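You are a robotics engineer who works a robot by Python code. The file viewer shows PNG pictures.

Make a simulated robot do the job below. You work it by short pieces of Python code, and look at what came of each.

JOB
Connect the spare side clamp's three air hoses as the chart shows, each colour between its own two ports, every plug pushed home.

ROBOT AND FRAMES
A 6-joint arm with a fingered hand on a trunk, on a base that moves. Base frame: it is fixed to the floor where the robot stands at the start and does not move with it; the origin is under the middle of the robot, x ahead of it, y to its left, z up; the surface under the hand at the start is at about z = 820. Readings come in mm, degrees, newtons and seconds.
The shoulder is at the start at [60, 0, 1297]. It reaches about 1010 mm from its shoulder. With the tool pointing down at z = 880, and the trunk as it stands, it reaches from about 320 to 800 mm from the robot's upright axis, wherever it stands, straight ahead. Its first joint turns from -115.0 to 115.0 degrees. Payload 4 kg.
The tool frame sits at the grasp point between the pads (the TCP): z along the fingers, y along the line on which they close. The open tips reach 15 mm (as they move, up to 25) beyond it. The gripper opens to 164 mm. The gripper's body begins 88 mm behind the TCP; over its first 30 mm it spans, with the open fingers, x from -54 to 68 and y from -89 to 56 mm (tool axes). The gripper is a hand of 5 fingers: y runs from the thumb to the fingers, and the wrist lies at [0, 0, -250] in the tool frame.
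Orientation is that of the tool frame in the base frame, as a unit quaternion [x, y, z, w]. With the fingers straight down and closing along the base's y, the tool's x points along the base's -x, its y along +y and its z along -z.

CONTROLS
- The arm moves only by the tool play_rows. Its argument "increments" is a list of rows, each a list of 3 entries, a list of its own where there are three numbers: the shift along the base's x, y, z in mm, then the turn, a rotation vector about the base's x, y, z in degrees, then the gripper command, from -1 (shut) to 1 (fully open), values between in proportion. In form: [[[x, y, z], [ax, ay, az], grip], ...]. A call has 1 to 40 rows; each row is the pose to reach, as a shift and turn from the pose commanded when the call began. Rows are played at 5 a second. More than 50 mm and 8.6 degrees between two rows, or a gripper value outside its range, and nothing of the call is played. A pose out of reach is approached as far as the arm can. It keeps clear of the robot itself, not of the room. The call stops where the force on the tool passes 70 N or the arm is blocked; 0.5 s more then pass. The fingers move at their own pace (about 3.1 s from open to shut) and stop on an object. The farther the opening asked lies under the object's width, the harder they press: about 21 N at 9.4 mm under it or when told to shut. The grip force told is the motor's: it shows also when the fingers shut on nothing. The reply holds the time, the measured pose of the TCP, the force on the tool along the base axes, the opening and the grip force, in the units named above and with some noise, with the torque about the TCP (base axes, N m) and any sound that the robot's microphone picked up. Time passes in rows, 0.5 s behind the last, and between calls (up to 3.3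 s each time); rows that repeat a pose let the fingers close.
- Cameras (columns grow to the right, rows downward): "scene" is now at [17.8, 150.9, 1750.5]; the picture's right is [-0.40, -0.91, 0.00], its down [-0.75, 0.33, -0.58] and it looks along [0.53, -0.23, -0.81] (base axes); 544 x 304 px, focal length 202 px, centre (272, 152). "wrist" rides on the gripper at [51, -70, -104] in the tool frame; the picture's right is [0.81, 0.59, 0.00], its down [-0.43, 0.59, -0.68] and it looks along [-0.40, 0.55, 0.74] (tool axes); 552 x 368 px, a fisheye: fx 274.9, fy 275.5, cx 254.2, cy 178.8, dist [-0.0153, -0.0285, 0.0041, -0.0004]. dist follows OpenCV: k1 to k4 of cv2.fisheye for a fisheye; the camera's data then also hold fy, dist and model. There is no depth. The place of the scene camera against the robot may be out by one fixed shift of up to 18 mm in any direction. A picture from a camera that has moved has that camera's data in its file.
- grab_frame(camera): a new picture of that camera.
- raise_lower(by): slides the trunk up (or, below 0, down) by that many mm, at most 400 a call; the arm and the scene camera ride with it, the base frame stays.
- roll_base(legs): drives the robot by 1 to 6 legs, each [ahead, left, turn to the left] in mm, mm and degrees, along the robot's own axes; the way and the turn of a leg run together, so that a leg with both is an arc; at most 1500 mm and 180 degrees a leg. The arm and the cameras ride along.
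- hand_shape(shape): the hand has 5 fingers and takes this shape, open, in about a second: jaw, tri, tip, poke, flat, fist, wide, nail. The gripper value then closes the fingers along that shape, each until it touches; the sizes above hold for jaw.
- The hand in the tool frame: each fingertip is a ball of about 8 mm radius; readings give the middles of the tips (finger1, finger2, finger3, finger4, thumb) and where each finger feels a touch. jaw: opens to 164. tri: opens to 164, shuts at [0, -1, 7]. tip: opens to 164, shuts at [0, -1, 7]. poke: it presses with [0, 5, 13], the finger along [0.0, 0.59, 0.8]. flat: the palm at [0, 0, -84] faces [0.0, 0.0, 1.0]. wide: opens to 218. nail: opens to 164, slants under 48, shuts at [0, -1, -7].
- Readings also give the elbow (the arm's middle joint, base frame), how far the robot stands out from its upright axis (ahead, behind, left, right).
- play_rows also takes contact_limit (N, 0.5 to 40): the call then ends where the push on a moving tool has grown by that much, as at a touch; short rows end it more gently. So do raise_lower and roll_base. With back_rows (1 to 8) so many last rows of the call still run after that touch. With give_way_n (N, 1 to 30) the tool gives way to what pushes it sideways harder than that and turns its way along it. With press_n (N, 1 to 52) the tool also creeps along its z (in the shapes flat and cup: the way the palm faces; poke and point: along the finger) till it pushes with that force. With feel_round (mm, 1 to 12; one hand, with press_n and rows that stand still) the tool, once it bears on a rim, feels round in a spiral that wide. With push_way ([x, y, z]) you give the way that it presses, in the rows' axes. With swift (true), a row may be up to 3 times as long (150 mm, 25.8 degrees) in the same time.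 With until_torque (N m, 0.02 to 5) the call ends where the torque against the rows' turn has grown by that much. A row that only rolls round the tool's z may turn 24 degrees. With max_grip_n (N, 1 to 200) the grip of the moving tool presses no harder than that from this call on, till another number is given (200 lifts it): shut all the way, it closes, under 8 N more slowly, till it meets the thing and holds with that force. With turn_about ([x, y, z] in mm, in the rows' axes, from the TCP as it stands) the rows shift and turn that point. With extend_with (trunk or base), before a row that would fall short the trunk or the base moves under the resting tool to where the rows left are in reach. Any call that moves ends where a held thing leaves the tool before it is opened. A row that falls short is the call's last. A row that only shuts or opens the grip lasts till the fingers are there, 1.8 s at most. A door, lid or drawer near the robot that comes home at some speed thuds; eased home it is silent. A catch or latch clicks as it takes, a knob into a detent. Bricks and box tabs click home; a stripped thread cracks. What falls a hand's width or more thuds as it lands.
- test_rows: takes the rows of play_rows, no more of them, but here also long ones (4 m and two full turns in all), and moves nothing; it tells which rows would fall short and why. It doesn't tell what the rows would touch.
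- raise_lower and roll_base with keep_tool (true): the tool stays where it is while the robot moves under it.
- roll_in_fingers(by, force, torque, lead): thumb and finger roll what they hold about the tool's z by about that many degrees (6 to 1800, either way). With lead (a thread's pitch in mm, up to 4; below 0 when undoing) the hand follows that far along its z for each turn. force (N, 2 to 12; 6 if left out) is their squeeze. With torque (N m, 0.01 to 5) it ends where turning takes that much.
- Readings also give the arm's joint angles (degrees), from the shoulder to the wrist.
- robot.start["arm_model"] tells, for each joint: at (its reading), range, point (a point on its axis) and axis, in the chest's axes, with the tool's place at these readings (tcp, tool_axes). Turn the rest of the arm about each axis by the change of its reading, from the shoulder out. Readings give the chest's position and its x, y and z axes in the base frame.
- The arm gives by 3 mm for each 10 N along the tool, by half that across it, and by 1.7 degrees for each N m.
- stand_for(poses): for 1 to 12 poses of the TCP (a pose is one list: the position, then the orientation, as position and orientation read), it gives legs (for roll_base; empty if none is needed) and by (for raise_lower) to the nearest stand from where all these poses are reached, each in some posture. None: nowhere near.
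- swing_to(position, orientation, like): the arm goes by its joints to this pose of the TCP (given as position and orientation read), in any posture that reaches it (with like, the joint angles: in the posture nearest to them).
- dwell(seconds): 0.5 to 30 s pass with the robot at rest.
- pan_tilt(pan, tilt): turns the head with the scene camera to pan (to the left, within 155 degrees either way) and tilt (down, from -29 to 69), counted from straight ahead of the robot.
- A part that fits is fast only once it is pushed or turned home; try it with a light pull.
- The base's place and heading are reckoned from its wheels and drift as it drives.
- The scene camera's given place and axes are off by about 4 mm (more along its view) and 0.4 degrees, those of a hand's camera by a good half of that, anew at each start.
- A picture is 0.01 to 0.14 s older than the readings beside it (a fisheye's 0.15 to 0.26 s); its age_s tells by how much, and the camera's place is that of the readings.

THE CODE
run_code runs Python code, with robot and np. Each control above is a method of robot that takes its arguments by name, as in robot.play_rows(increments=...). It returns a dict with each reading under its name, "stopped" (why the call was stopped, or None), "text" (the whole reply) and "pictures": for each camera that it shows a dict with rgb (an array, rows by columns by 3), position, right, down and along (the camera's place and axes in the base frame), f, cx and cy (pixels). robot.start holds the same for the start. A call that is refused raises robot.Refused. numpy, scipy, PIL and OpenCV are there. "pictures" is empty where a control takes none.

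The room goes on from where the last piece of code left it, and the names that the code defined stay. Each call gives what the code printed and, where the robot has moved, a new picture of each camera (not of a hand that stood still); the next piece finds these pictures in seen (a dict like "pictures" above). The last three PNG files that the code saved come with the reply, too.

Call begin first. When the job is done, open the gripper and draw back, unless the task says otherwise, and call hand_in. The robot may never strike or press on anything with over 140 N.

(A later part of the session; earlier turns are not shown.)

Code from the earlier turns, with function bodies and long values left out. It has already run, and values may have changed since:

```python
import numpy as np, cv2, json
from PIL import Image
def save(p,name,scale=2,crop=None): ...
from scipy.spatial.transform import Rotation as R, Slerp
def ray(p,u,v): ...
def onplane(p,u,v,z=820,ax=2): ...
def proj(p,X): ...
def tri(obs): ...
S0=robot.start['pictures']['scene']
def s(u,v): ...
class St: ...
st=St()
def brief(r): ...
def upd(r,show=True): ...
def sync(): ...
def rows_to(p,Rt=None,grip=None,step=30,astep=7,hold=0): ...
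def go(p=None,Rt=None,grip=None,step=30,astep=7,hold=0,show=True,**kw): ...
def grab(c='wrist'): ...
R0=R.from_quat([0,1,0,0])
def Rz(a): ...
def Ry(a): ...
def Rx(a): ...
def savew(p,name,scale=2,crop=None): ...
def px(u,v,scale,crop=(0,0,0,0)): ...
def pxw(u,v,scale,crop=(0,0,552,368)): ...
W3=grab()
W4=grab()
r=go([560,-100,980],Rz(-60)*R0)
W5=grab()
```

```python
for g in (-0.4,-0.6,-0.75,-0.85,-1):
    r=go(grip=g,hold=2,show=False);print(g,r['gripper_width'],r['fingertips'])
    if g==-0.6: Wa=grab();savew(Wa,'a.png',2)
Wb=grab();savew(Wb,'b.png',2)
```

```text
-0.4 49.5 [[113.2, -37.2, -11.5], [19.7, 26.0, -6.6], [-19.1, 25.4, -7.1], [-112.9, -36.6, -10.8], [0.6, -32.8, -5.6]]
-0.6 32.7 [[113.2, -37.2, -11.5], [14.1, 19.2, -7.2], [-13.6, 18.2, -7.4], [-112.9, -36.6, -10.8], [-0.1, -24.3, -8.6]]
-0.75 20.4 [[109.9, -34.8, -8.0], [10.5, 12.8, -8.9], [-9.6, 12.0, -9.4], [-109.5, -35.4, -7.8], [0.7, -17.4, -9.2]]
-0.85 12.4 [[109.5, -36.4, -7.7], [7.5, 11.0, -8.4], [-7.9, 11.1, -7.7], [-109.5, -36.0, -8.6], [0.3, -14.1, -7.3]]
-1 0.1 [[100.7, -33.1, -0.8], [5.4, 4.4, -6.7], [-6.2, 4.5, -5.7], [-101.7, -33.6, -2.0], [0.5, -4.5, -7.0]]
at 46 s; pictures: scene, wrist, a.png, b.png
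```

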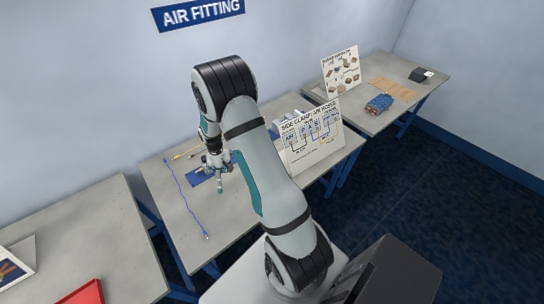

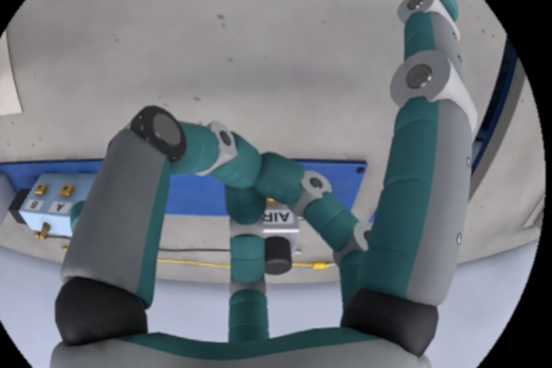

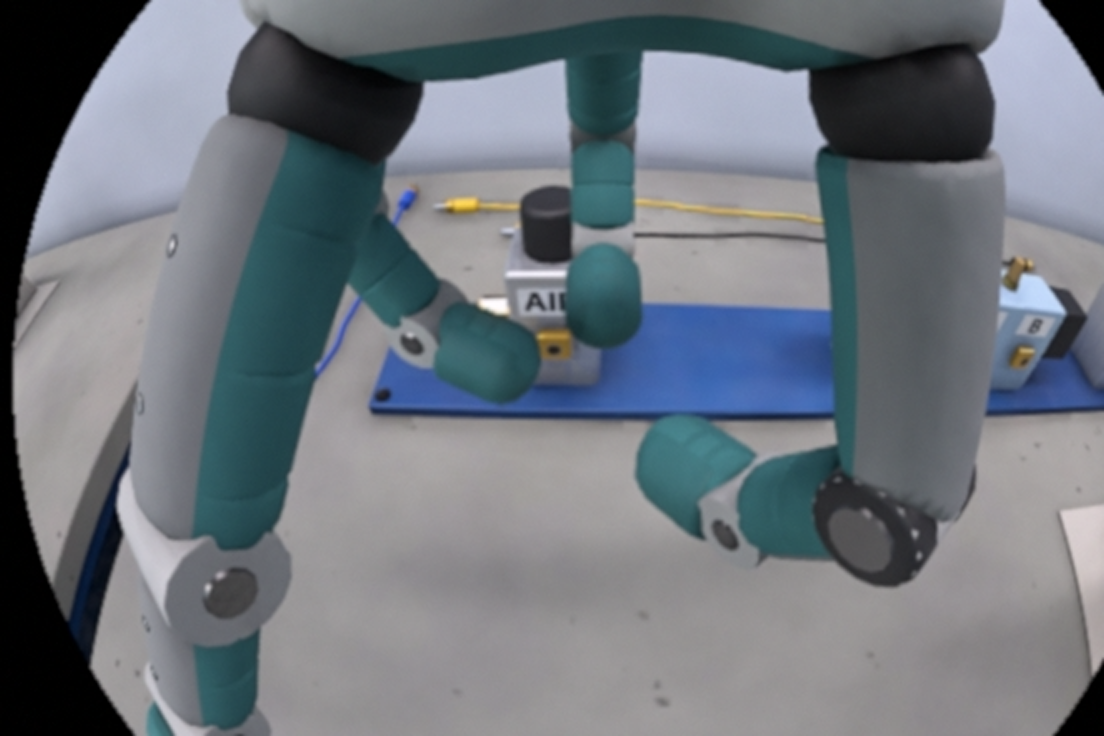

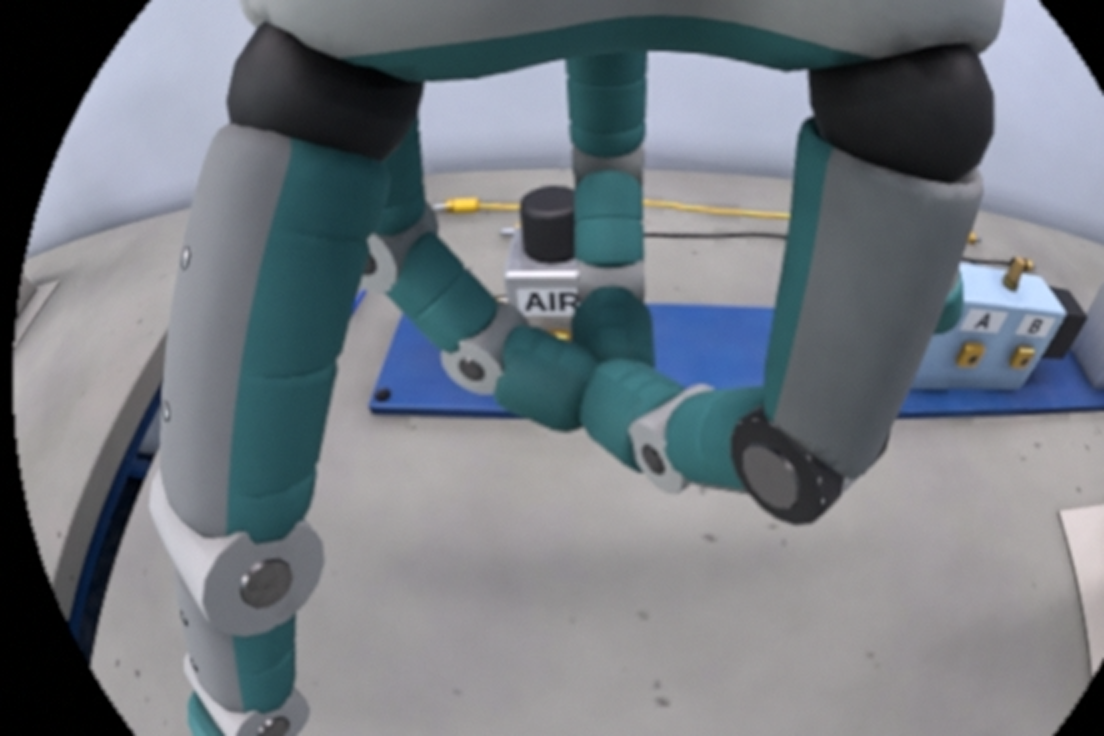

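```python
go(grip=1,hold=6,show=False)
def look(p,Rt=None,wait=0.5):
    r=go(p,Rt,hold=2,show=False)
    if r['stopped']: brief(r)
    return grab()
V1=look([620,-90,960],Rz(-60)*R0);savew(V1,'a.png',3,(100,60,400,330))
V2=look([610,-260,975],Rz(-60)*R0);savew(V2,'b.png',3,(100,60,400,330))
V3=look([610,-260,975],Rz(-110)*R0);savew(V3,'c.png',2)
brief(st.r)
```

```text
time:54.4 | position:[608.9, -259.3, 975.1] | orientation:[0.819, 0.574, -0.001, 0.0] | force:[-0.9, -0.1, 0.2] | torque:[-0.07, 0.02, 0.0] | gripper_width:163.6 | finger_force:0.0 | stopped:None
at 54 s; pictures: scene, wrist, a.png, b.png, c.png
```

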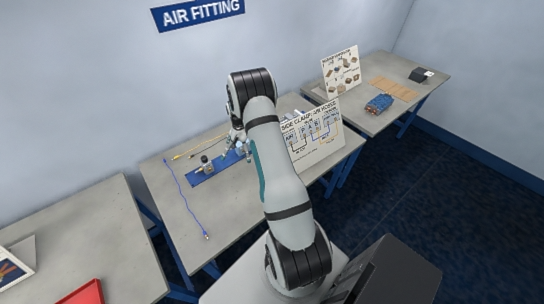

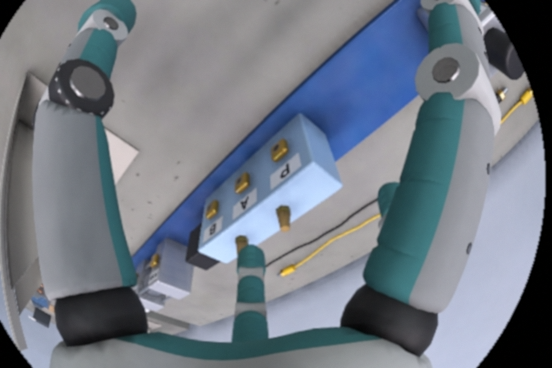

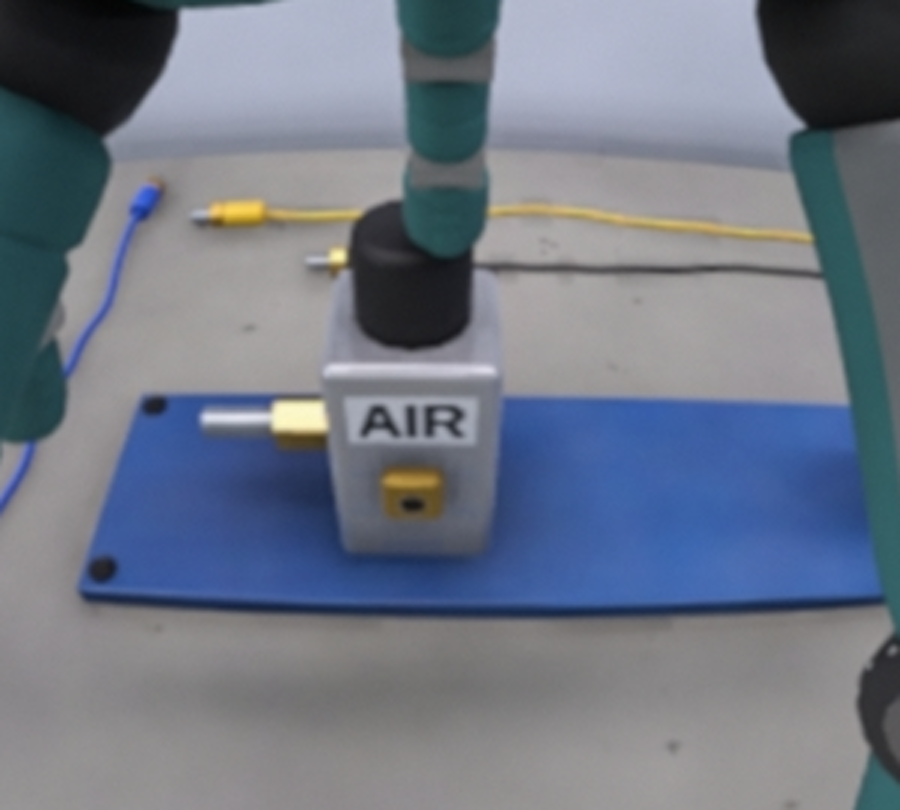

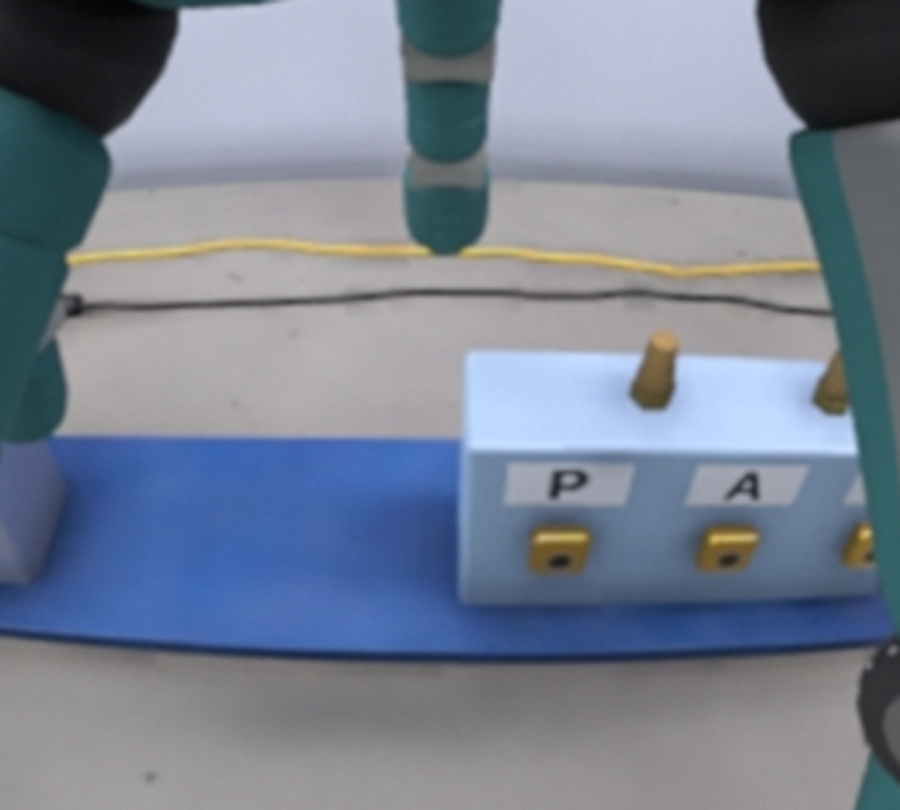

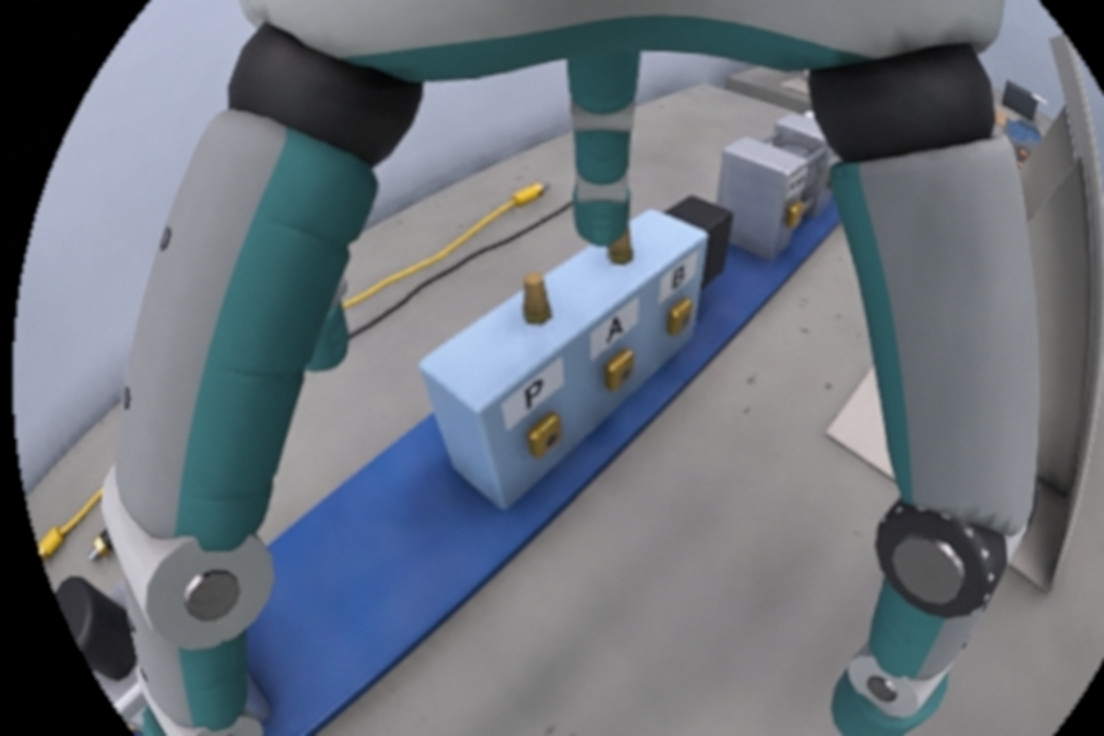

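```python
c3=(100,60,400,330)
def T(n,*obs):
    X,e=tri(list(obs));print(n,X,e);return X
T('P',(V2,*pxw(560,561,3,c3)),(V3,*pxw(552,439,2)))
T('A',(V2,*pxw(728,560,3,c3)),(V3,*pxw(626,373,2)))
T('B',(V2,*pxw(870,555,3,c3)),(V3,*pxw(686,320,2)))
T('v top front L',(V2,*pxw(466,450,3,c3)),(V3,*pxw(478,411,2)))
T('v top rear L',(V2,*pxw(466,352,3,c3)),(V3,*pxw(420,364,2)))
T('v bot front L',(V2,*pxw(460,602,3,c3)),(V3,*pxw(503,508,2)))
T('silencer',(V2,*pxw(663,342,3,c3)),(V3,*pxw(533,277,2)))
T('AIR',(V1,*pxw(413,504,3,c3)),(W5,*pxw(554,349,2)))
T('reg top front L',(V1,*pxw(323,370,3,c3)),(W5,*pxw(506,274,2)))
T('reg top front R',(V1,*pxw(502,370,3,c3)),(W5,*pxw(600,274,2)))
T('knob top',(V1,*pxw(411,232,3,c3)),(W5,*pxw(551,202,2)))
T('plate corner',(V1,*pxw(80,592,3,c3)),(W5,*pxw(371,407,2)))
T('plate corner2',(V1,*pxw(142,395,3,c3)),(W5,*pxw(407,303,2)))
go([520,-60,990],Rz(-60)*R0,show=False)
P1=look([430,110,880],Rz(0)*R0);savew(P1,'a.png',4,(150,80,370,280))
P2=look([425,122,870],Rz(36)*R0);savew(P2,'b.png',4,(150,80,370,280))
brief(st.r)
```

```text
P [ 662.7 -302.5  873.6] [[0.4, -1.1], [0.4, 1.1]]
A [ 655.6 -356.1  875. ] [[0.3, -0.9], [0.3, 0.9]]
B [ 646.7 -404.9  880.1] [[0.3, -0.9], [0.2, 0.8]]
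v top front L [ 674.9 -274.   913.9] [[0.2, -0.8], [0.3, 0.8]]
v top rear L [ 714.4 -278.7  914.3] [[0.4, -1.2], [0.4, 1.2]]
v bot front L [ 676.  -274.3  834.4] [[0.3, -0.7], [0.3, 0.8]]
silencer [ 689.8 -330.8  936.6] [[0.1, -0.3], [0.1, 0.3]]
AIR [691.2 -90.1 869. ] [[-0.5, 0.2], [0.4, -0.2]]
reg top front L [709.  -66.9 909.6] [[-0.9, 0.3], [0.7, -0.2]]
reg top front R [ 707.  -117.2  907. ] [[-0.2, 0.2], [0.2, -0.2]]
knob top [736.5 -93.6 936.2] [[-0.1, 0.1], [0.1, -0.1]]
plate corner [689.2  27.7 833.5] [[-1.0, -0.3], [0.9, 0.2]]
plate corner2 [786.9  17.7 834.5] [[-0.8, -0.2], [0.7, 0.2]]
time:61.6 | position:[424.7, 123.3, 870.5] | orientation:[-0.312, 0.95, 0.0, -0.003] | force:[0.8, 0.1, 0.6] | torque:[0.03, -0.02, 0.03] | gripper_width:163.6 | finger_force:0.1 | stopped:None
at 62 s; pictures: scene, wrist, a.png, b.png
```

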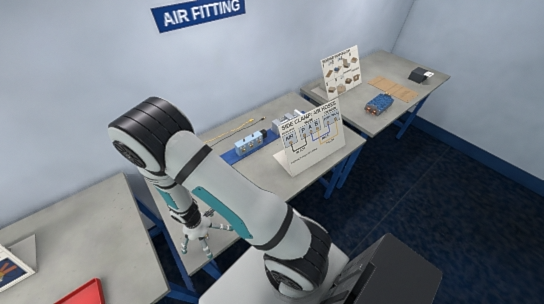

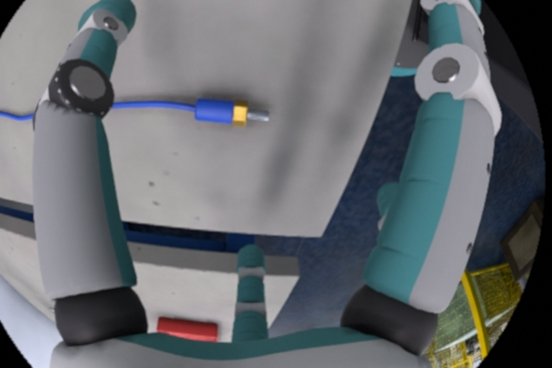

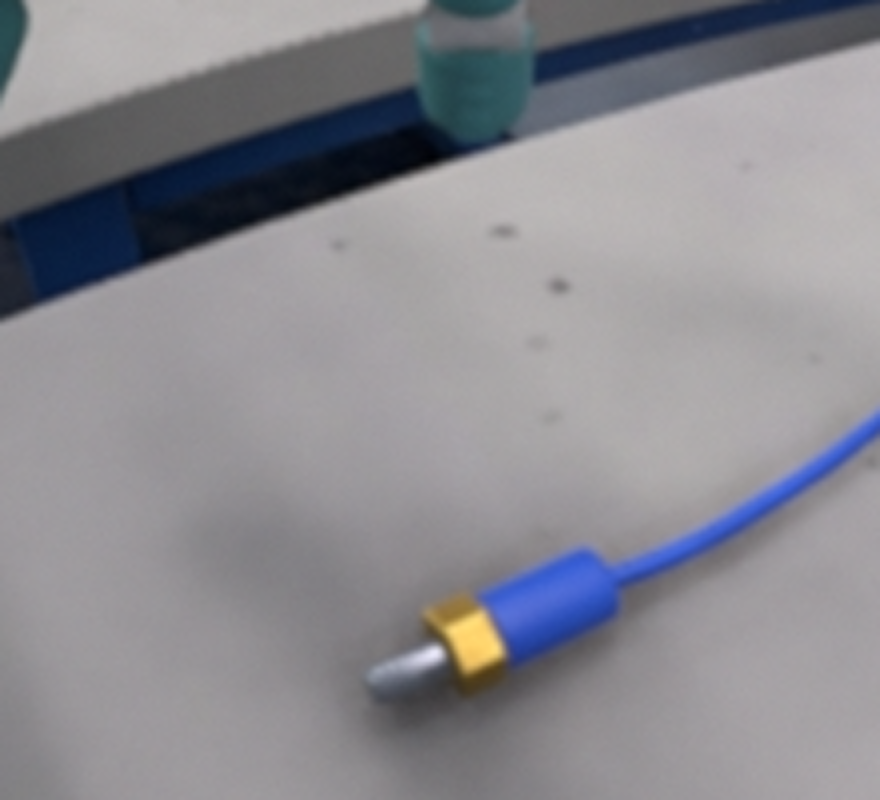

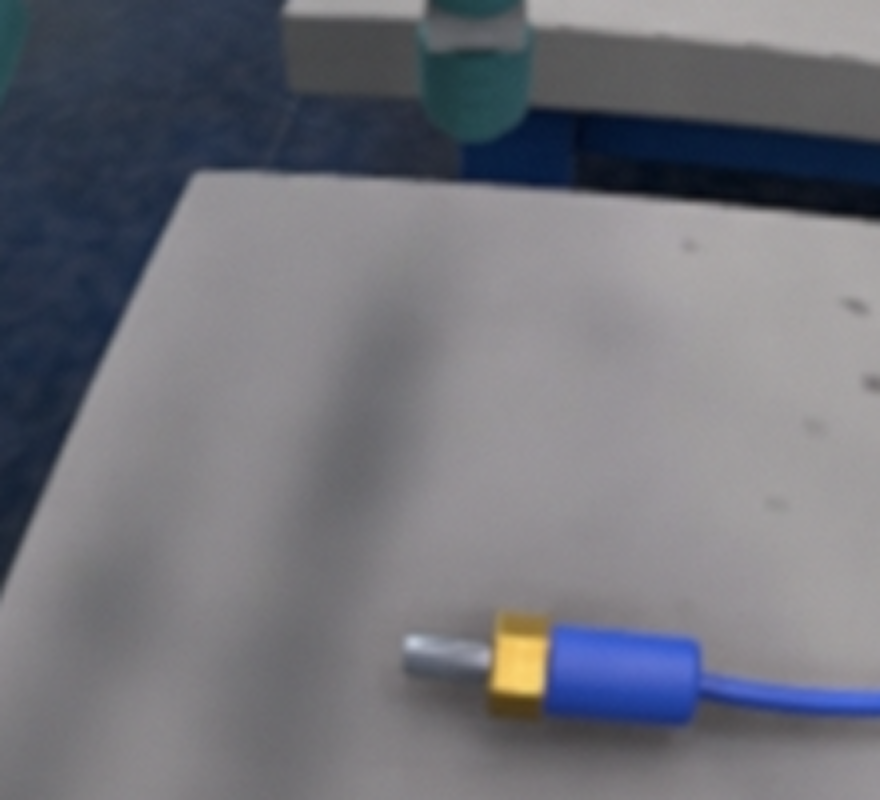

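```python
c4=(150,80,370,280)
tip=T('tip',(P1,*pxw(374,686,4,c4)),(P2,*pxw(404,655,4,c4)))
rear=T('rear',(P1,*pxw(608,580,4,c4)),(P2,*pxw(698,683,4,c4)))
T('speck',(P1,*pxw(558,286,4,c4)),(P2,*pxw(873,383,4,c4)))
T('speck',(P1,*pxw(339,245,4,c4)),(P2,*pxw(689,245,4,c4)))
T('speck',(P1,*pxw(550,417,4,c4)),(P2,*pxw(777,504,4,c4)))
for u,v in [(404,655),(491,660),(548,668),(698,683)]:
    print(onplane(P2,*pxw(u,v,4,c4),z=828))
d=np.linalg.norm(onplane(P2,*pxw(600,672,4,c4),z=828)-P2['position'])
def ang(p,a,b): return np.arccos(ray(p,*a)[1]@ray(p,*b)[1])
for n,a,b in [('sleeve',(620,630),(615,722)),('nip',(450,636),(448,680)),('hex',(522,612),(518,718)),('hose',(780,683),(778,708))]:
    print(n,d*ang(P2,pxw(*a,4,c4),pxw(*b,4,c4)))
d=np.linalg.norm(np.array([691,-90,869])-V1['position'])
print('hole',d*ang(V1,pxw(401,504,3,c3),pxw(425,504,3,c3)),'square',d*ang(V1,pxw(383,495,3,c3),pxw(443,495,3,c3)))
```

```text
tip [415.7 116.3 829. ] [[0.4, 1.1], [0.3, -1.2]]
rear [459.4 110.3 829.3] [[0.5, 1.6], [0.5, -1.9]]
speck [506.6 180.7 820.4] [[0.1, 0.9], [0.3, -1.0]]
speck [474.2 223.6 819.5] [[0.1, 0.9], [0.3, -0.9]]
speck [481.  151.9 818.7] [[0.2, 1.1], [0.3, -1.2]]
[415.8 117.7 828. ]
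[428.9 116.9 828. ]
[437.5 115.4 828. ]
[460.1 112.3 828. ]
sleeve 13.976087765962507
nip 6.702007081058273
hex 16.13441876284673
hose 3.7672222503049198
hole 7.292713974799884 square 18.235572134670583
at 62 s; pictures: none, as the robot has not moved
```

```python
go([480,0,1020],Rz(0)*R0,show=False)
H={}
ims=[]
for sh in ('tip','tri','nail','jaw'):
    r=upd(robot.hand_shape(shape=sh),False);st.grip=1
    go(grip=-0.83,hold=1,show=False)
    r=go(grip=-0.83,hold=6,show=False)
    print(sh,r['gripper_width'],r['fingertips'])
    H[sh]=(grab(),r)
    ims.append(H[sh][0]['rgb'][::-1,::-1])
Image.fromarray(cv2.resize(np.vstack([ims[0],ims[1]]),None,fx=2,fy=2,interpolation=cv2.INTER_CUBIC)).save('a.png')
Image.fromarray(cv2.resize(np.vstack([ims[2],ims[3]]),None,fx=2,fy=2,interpolation=cv2.INTER_CUBIC)).save('b.png')
```

```text
tip 13.8 [[109.0, -35.2, -8.3], [9.0, 12.6, 6.7], [-8.4, 12.4, 5.3], [-111.1, -36.1, -8.4], [-0.1, -14.9, 6.8]]
tri 14.1 [[110.3, -36.3, -8.0], [8.0, 12.4, 6.5], [-8.6, 11.9, 7.4], [-113.0, -36.5, -11.0], [0.1, -15.9, 5.6]]
nail 13.7 [[113.0, -36.6, -11.5], [9.4, 12.3, -8.2], [-9.5, 11.9, -7.7], [-108.5, -35.3, -5.9], [0.8, -15.2, -7.9]]
jaw 14.1 [[14.1, -5.0, 7.2], [9.0, 12.0, 5.7], [-8.6, 12.0, 6.3], [-13.6, -5.1, 6.6], [0.2, -15.0, 5.3]]
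at 88 s; pictures: scene, wrist, a.png, b.png
```

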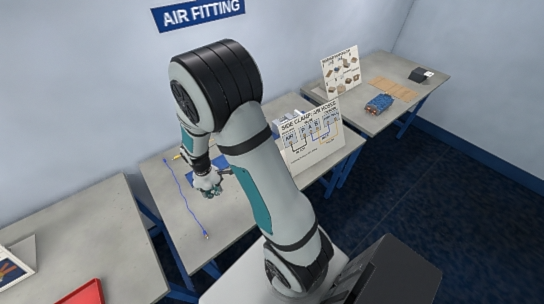

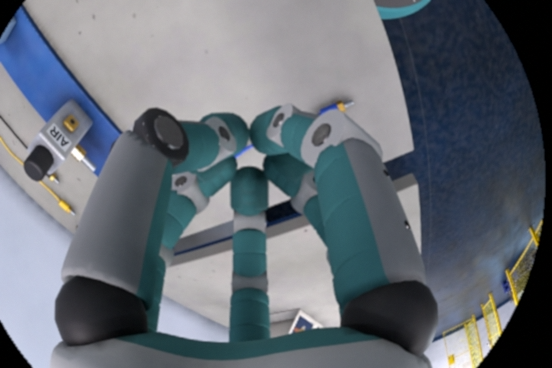

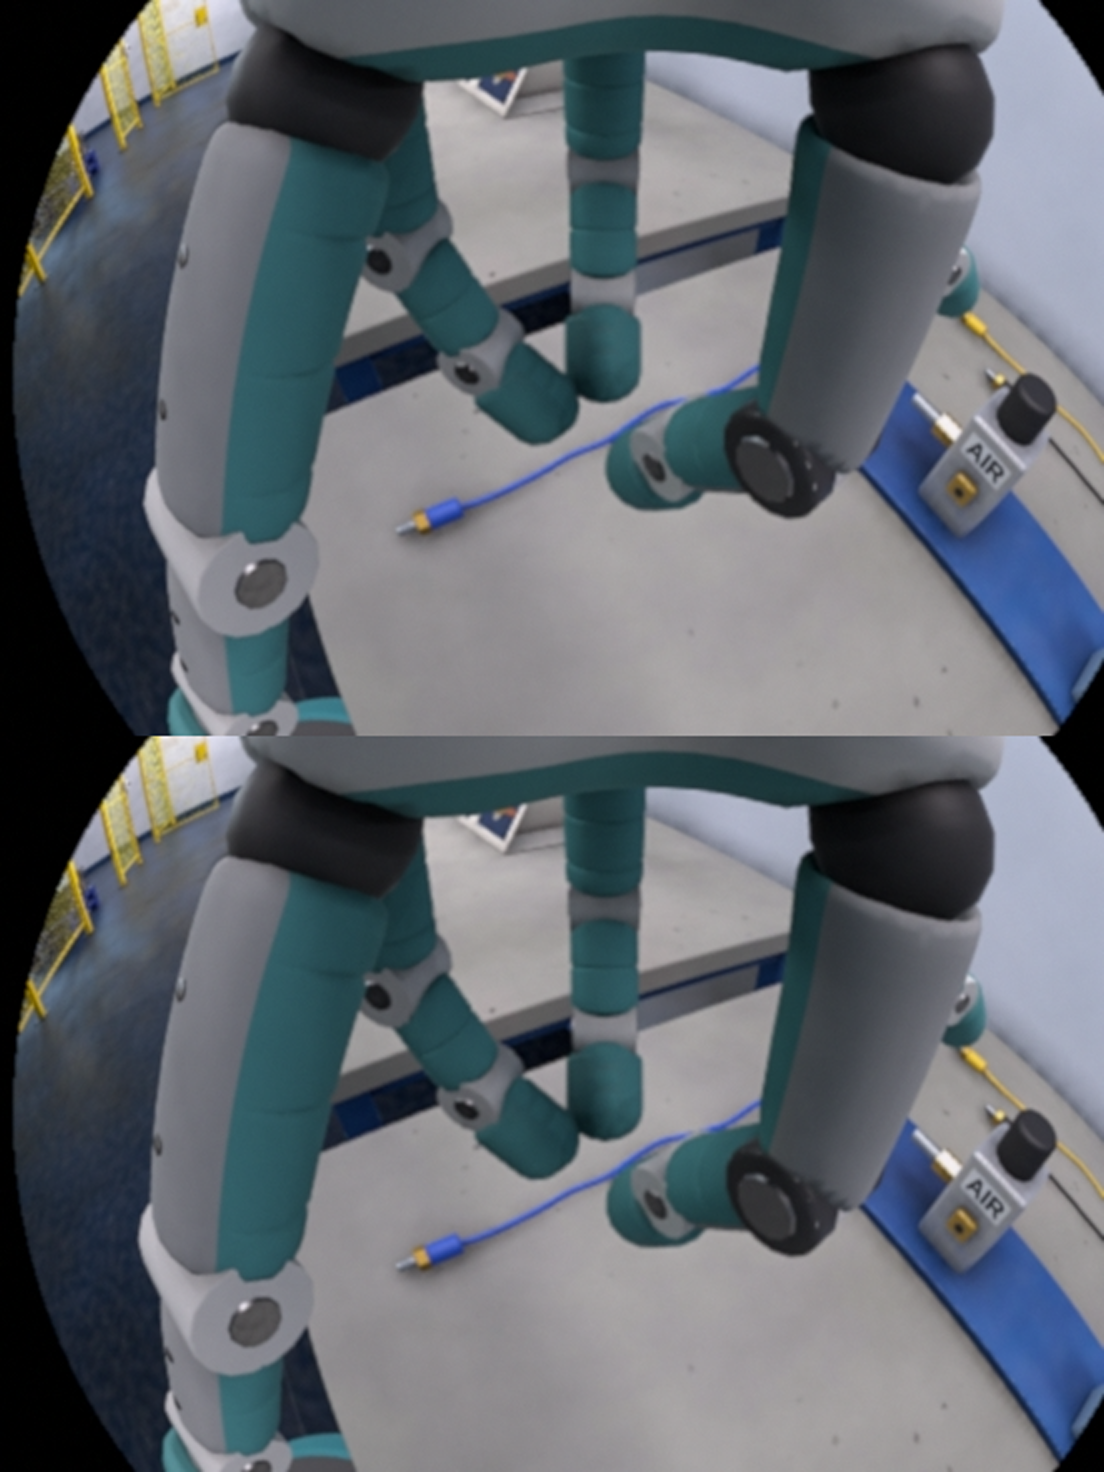

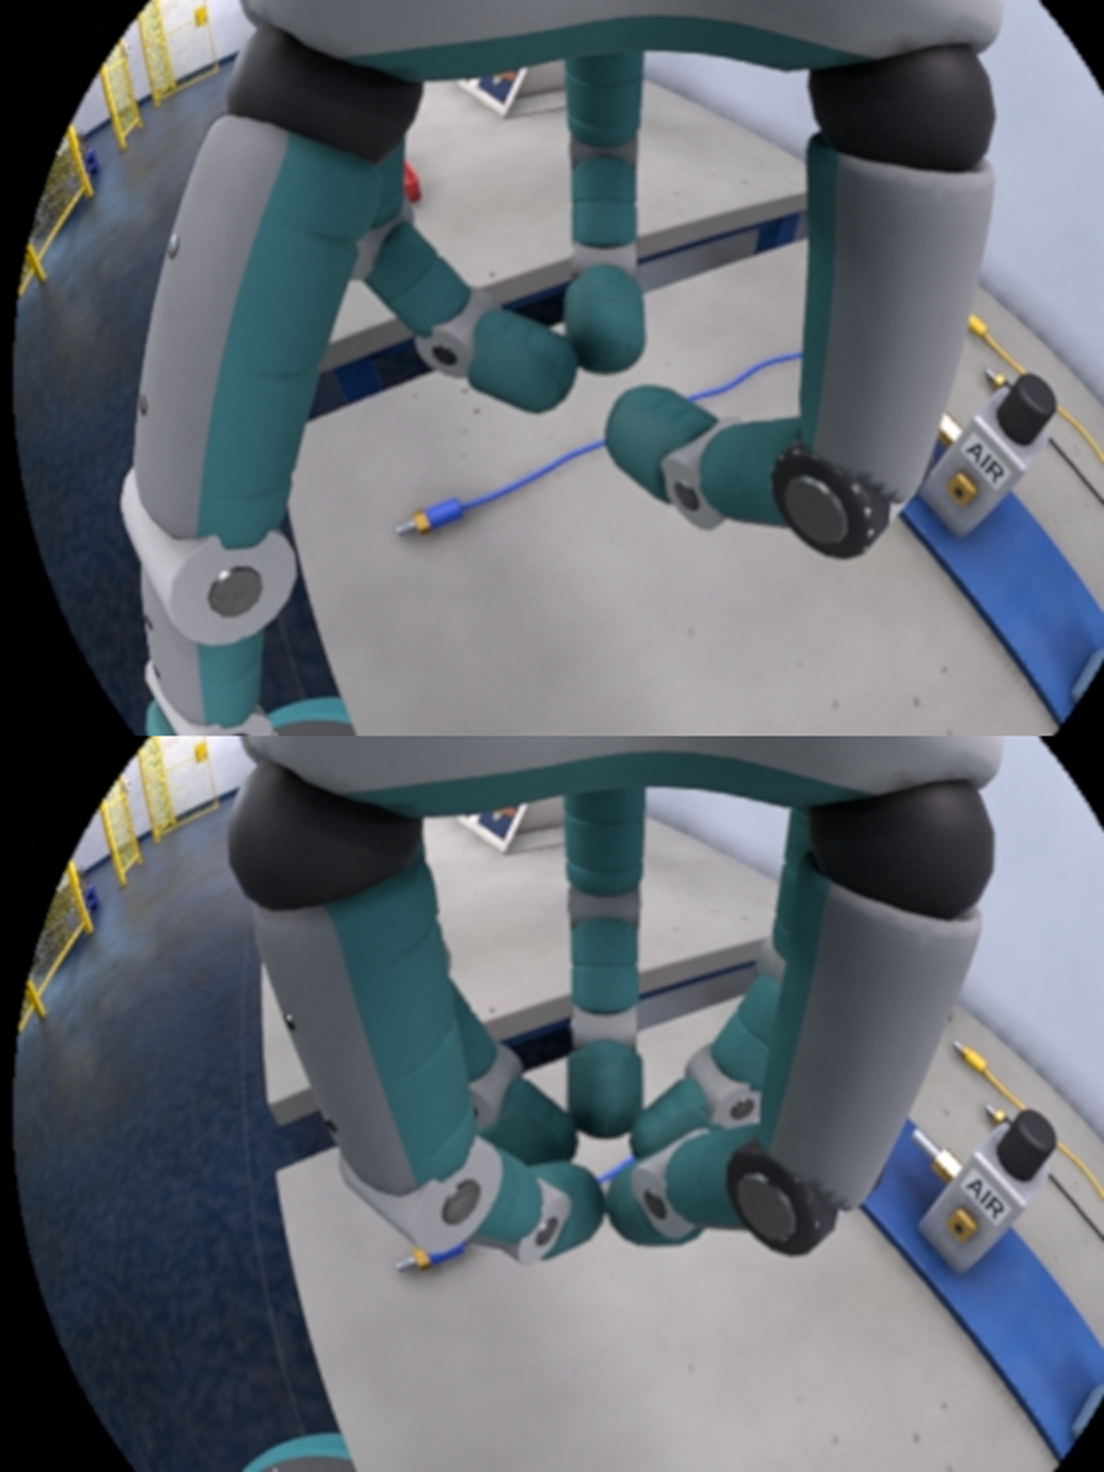

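```python
def toolcam(p,r):
    Rm=R.from_quat(r['orientation']).as_matrix();q=dict(p)
    q['position']=Rm.T@(np.array(p['position'])-r['position'])
    for k in('right','down','along'): q[k]=Rm.T@np.array(p[k])
    return q
TC=toolcam(*H['tip']);print(TC['position'],TC['right']*100,TC['down']*100,TC['along']*100)
def fray(u,v,a,sg):
    o,d=ray(TC,*pxw(u,v,2));a=np.radians(a)
    M=np.array([[np.cos(a),np.sin(a),0],[-sg*np.sin(a),sg*np.cos(a),0],[0,0,1]])
    return M@o,M@d
def trir(rs):
    A=np.zeros((3,3));b=np.zeros(3)
    for o,d in rs:
        M=np.eye(3)-np.outer(d,d);A+=M;b+=M@o
    X=np.linalg.solve(A,b);return X,[round(float(np.linalg.norm(np.cross(X-o,d))),1) for o,d in rs]
print('tip PIP',trir([fray(768,467,270,1),fray(378,260,54,-1)]))
print('tip DIP',trir([fray(655,463,270,1),fray(465,372,54,-1)]))
print('nail DIP',trir([fray(686,490,270,1),fray(445,353,54,-1)]))
def fpl(u,v,a,sg,t):
    o,d=fray(u,v,a,sg);return o+d*(t-o[1])/d[1]
for t in(7,8,9):
    print(t,'nail PIP',fpl(816,507,270,1,t),'f1 PIP',fpl(260,583,-18,-1,t),fpl(235,590,-18,-1,t),'f1 DIP',fpl(260,730,-18,-1,t))
print('base',fpl(905,90,270,1,0),fpl(325,90,-18,-1,0))
for n,pp in dict(f2=[9,12.6,6.7],f3=[-8.4,12.4,5.3],th=[0,-14.9,6.8]).items():
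    u,v=proj(TC,pp);print(n,(552-u-.5)*2,(368-v-.5)*2,np.linalg.norm(pp-TC['position']))
```

```text
[  51.5  -71.6 -104. ] [80.9 58.8  0. ] [-43.2  59.5 -67.7] [-39.8  54.8  73.6]
tip PIP (array([ 51.3,   3.6, -34.9]), [0.1, 0.1])
tip DIP (array([29.2,  6.8, -9.7]), [2.1, 2.1])
nail DIP (array([37.2,  4.2, -9.5]), [0.6, 0.6])
7 nail PIP [ 62.    7.  -40.9] f1 PIP [ 80.7   7.  -45.2] [ 83.8   7.  -47.7] f1 DIP [104.8   7.  -16.9]
8 nail PIP [ 62.3   8.  -42.3] f1 PIP [ 80.5   8.  -46.5] [ 83.5   8.  -49. ] f1 DIP [104.    8.  -18.8]
9 nail PIP [ 62.5   9.  -43.7] f1 PIP [ 80.3   9.  -47.8] [ 83.2   9.  -50.2] f1 DIP [103.3   9.  -20.7]
base [ 50.8   0.  -92.8] [ 45.5   0.  -90.7]
f2 537.3580208786916 401.86734679677664 145.4070147581976
f3 591.2645362367836 370.42521387813184 150.28039445091804
th 628.7341058954485 455.412770272047 134.67373386384412
at 88 s; pictures: none, as the robot has not moved
```

```python
go(grip=1,hold=6,show=False)
r=upd(robot.pan_tilt(pan=60,tilt=40),False);Sa=grab('scene');save(Sa,'a.png',2)
r=upd(robot.pan_tilt(pan=-75,tilt=45),False);Sb=grab('scene');save(Sb,'b.png',2)
r=upd(robot.pan_tilt(pan=-15,tilt=55),False)
```

```text
at 98 s; pictures: scene, wrist, a.png, b.png
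```

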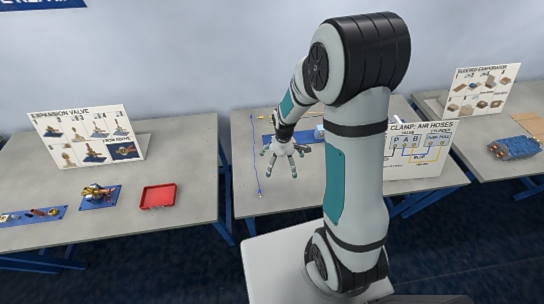

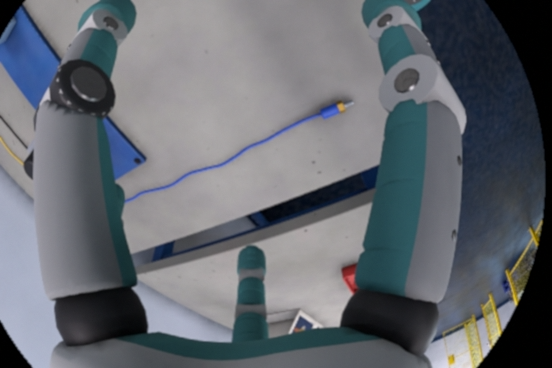

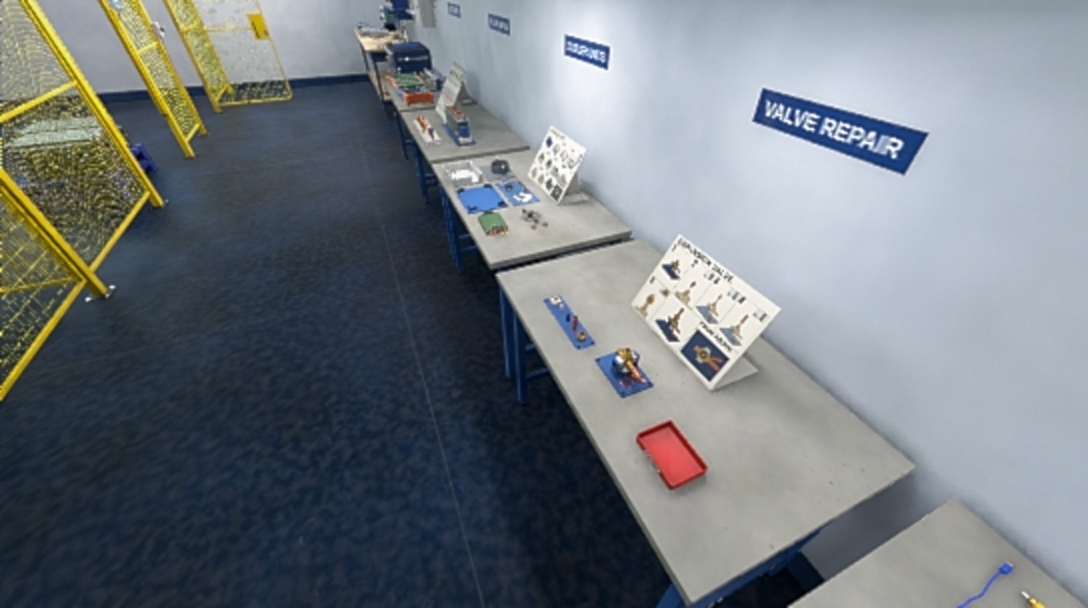

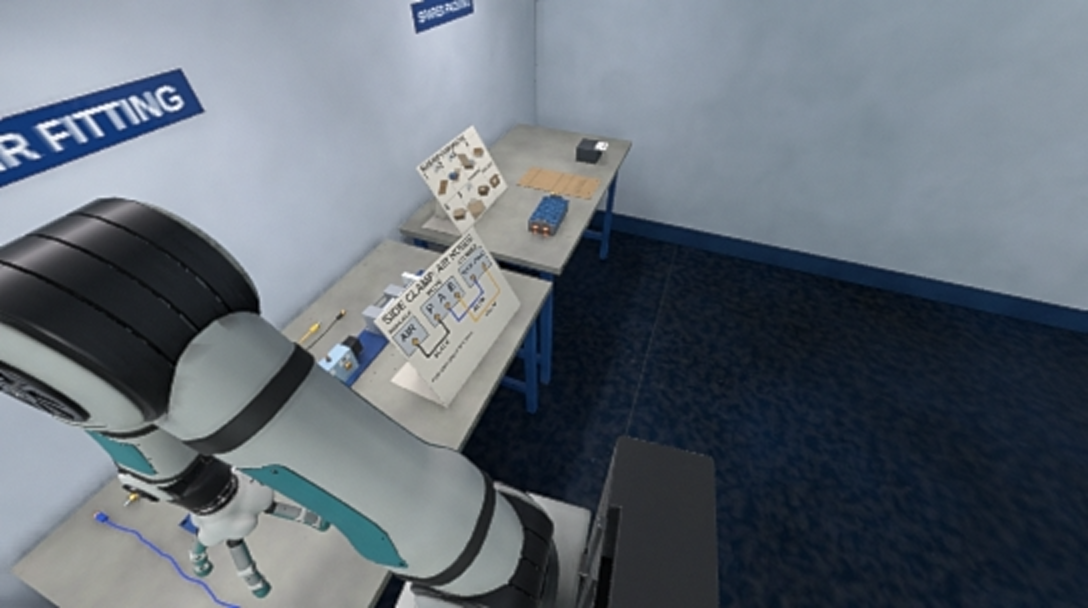

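```python
go([480,60,1200],Rz(-30)*R0,show=False)
r=upd(robot.roll_base(legs=[[0,0,-6.8],[0,-230,0],[150,0,0]],contact_limit=15));sync()
print(r['text'])
```

```text
time:109.9 | position:[604.4, -237.9, 1199.8] | orientation:[0.312, 0.95, -0.002, -0.001] | force:[-0.5, -0.2, -0.9] | torque:[0.01, 0.04, 0.02] | gripper_width:164.1 | finger_force:0.0 | stopped:None
time: 109.9
position: [604.4, -237.9, 1199.8]
orientation: [0.312, 0.95, -0.002, -0.001]
force: [-0.5, -0.2, -0.9]
torque: [0.01, 0.04, 0.02]
gripper_width: 164.1
finger_force: 0.0
shape: jaw
fingertips: [[85.3, -27.4, 7.6], [53.4, 73.0, 7.1], [-53.1, 73.6, 5.5], [-86.7, -27.8, 8.0], [0.0, -89.7, 7.6]]
joint angles: [-8.0, 4.3, 0.0, 119.8, -0.1, 55.9, -52.0]
elbow: [246.1, -247.7, 1645.8]
trunk travel left (down, up): [-825.0, 165.0]
robot x, y, heading: [117.1, -243.2, -6.5]
stands out: [573.0, 341.0, 309.0, 308.0]
chest position: [124.0, -240.8, 1296.8]
chest axes: [[0.9935, -0.1139, -0.0014], [0.1139, 0.9935, -0.001], [0.0015, 0.0008, 1.0]]
head pan, tilt: [-15.1, 55.0]
at 110 s; pictures: scene, wrist
```

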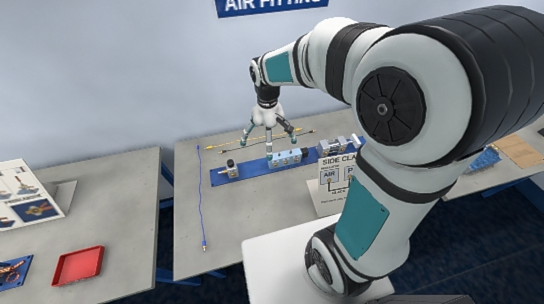

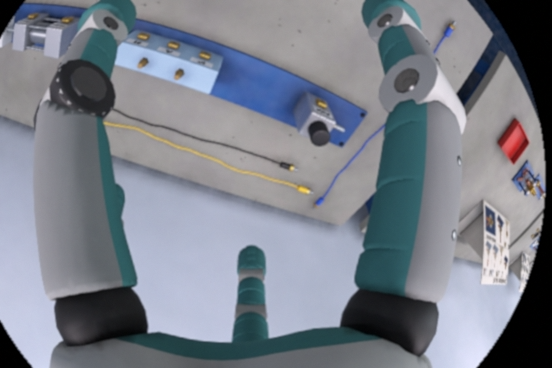

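```python
A0=-6.7;RT=Rz(A0)
def B(u,v,z): return RT.apply([u,v,z])
def U(X): return RT.inv().apply(np.array(X,float))
def Y(a): return Rz(A0+a)*R0
go(B(700,-400,1200),Y(-54),show=False)
C1=look(B(705,-530,1060),Y(-54));savew(C1,'a.png',2);print(st.r['joint angles'],st.r['elbow'])
C2=look(B(705,-440,1040),Y(-90));savew(C2,'b.png',2)
C3=look(B(705,-440,1100),Y(-180));savew(C3,'c.png',2)
brief(st.r)
```

```text
[31.8, 38.5, 0.0, 92.7, 0.0, 48.5, -67.8] [378.0, -405.0, 1549.5]
time:119.6 | position:[649.7, -517.0, 1099.6] | orientation:[0.998, -0.058, -0.002, 0.001] | force:[0.3, 0.3, -0.2] | torque:[-0.01, 0.02, -0.01] | gripper_width:164.1 | finger_force:0.1 | stopped:None
at 120 s; pictures: scene, wrist, a.png, b.png, c.png
```

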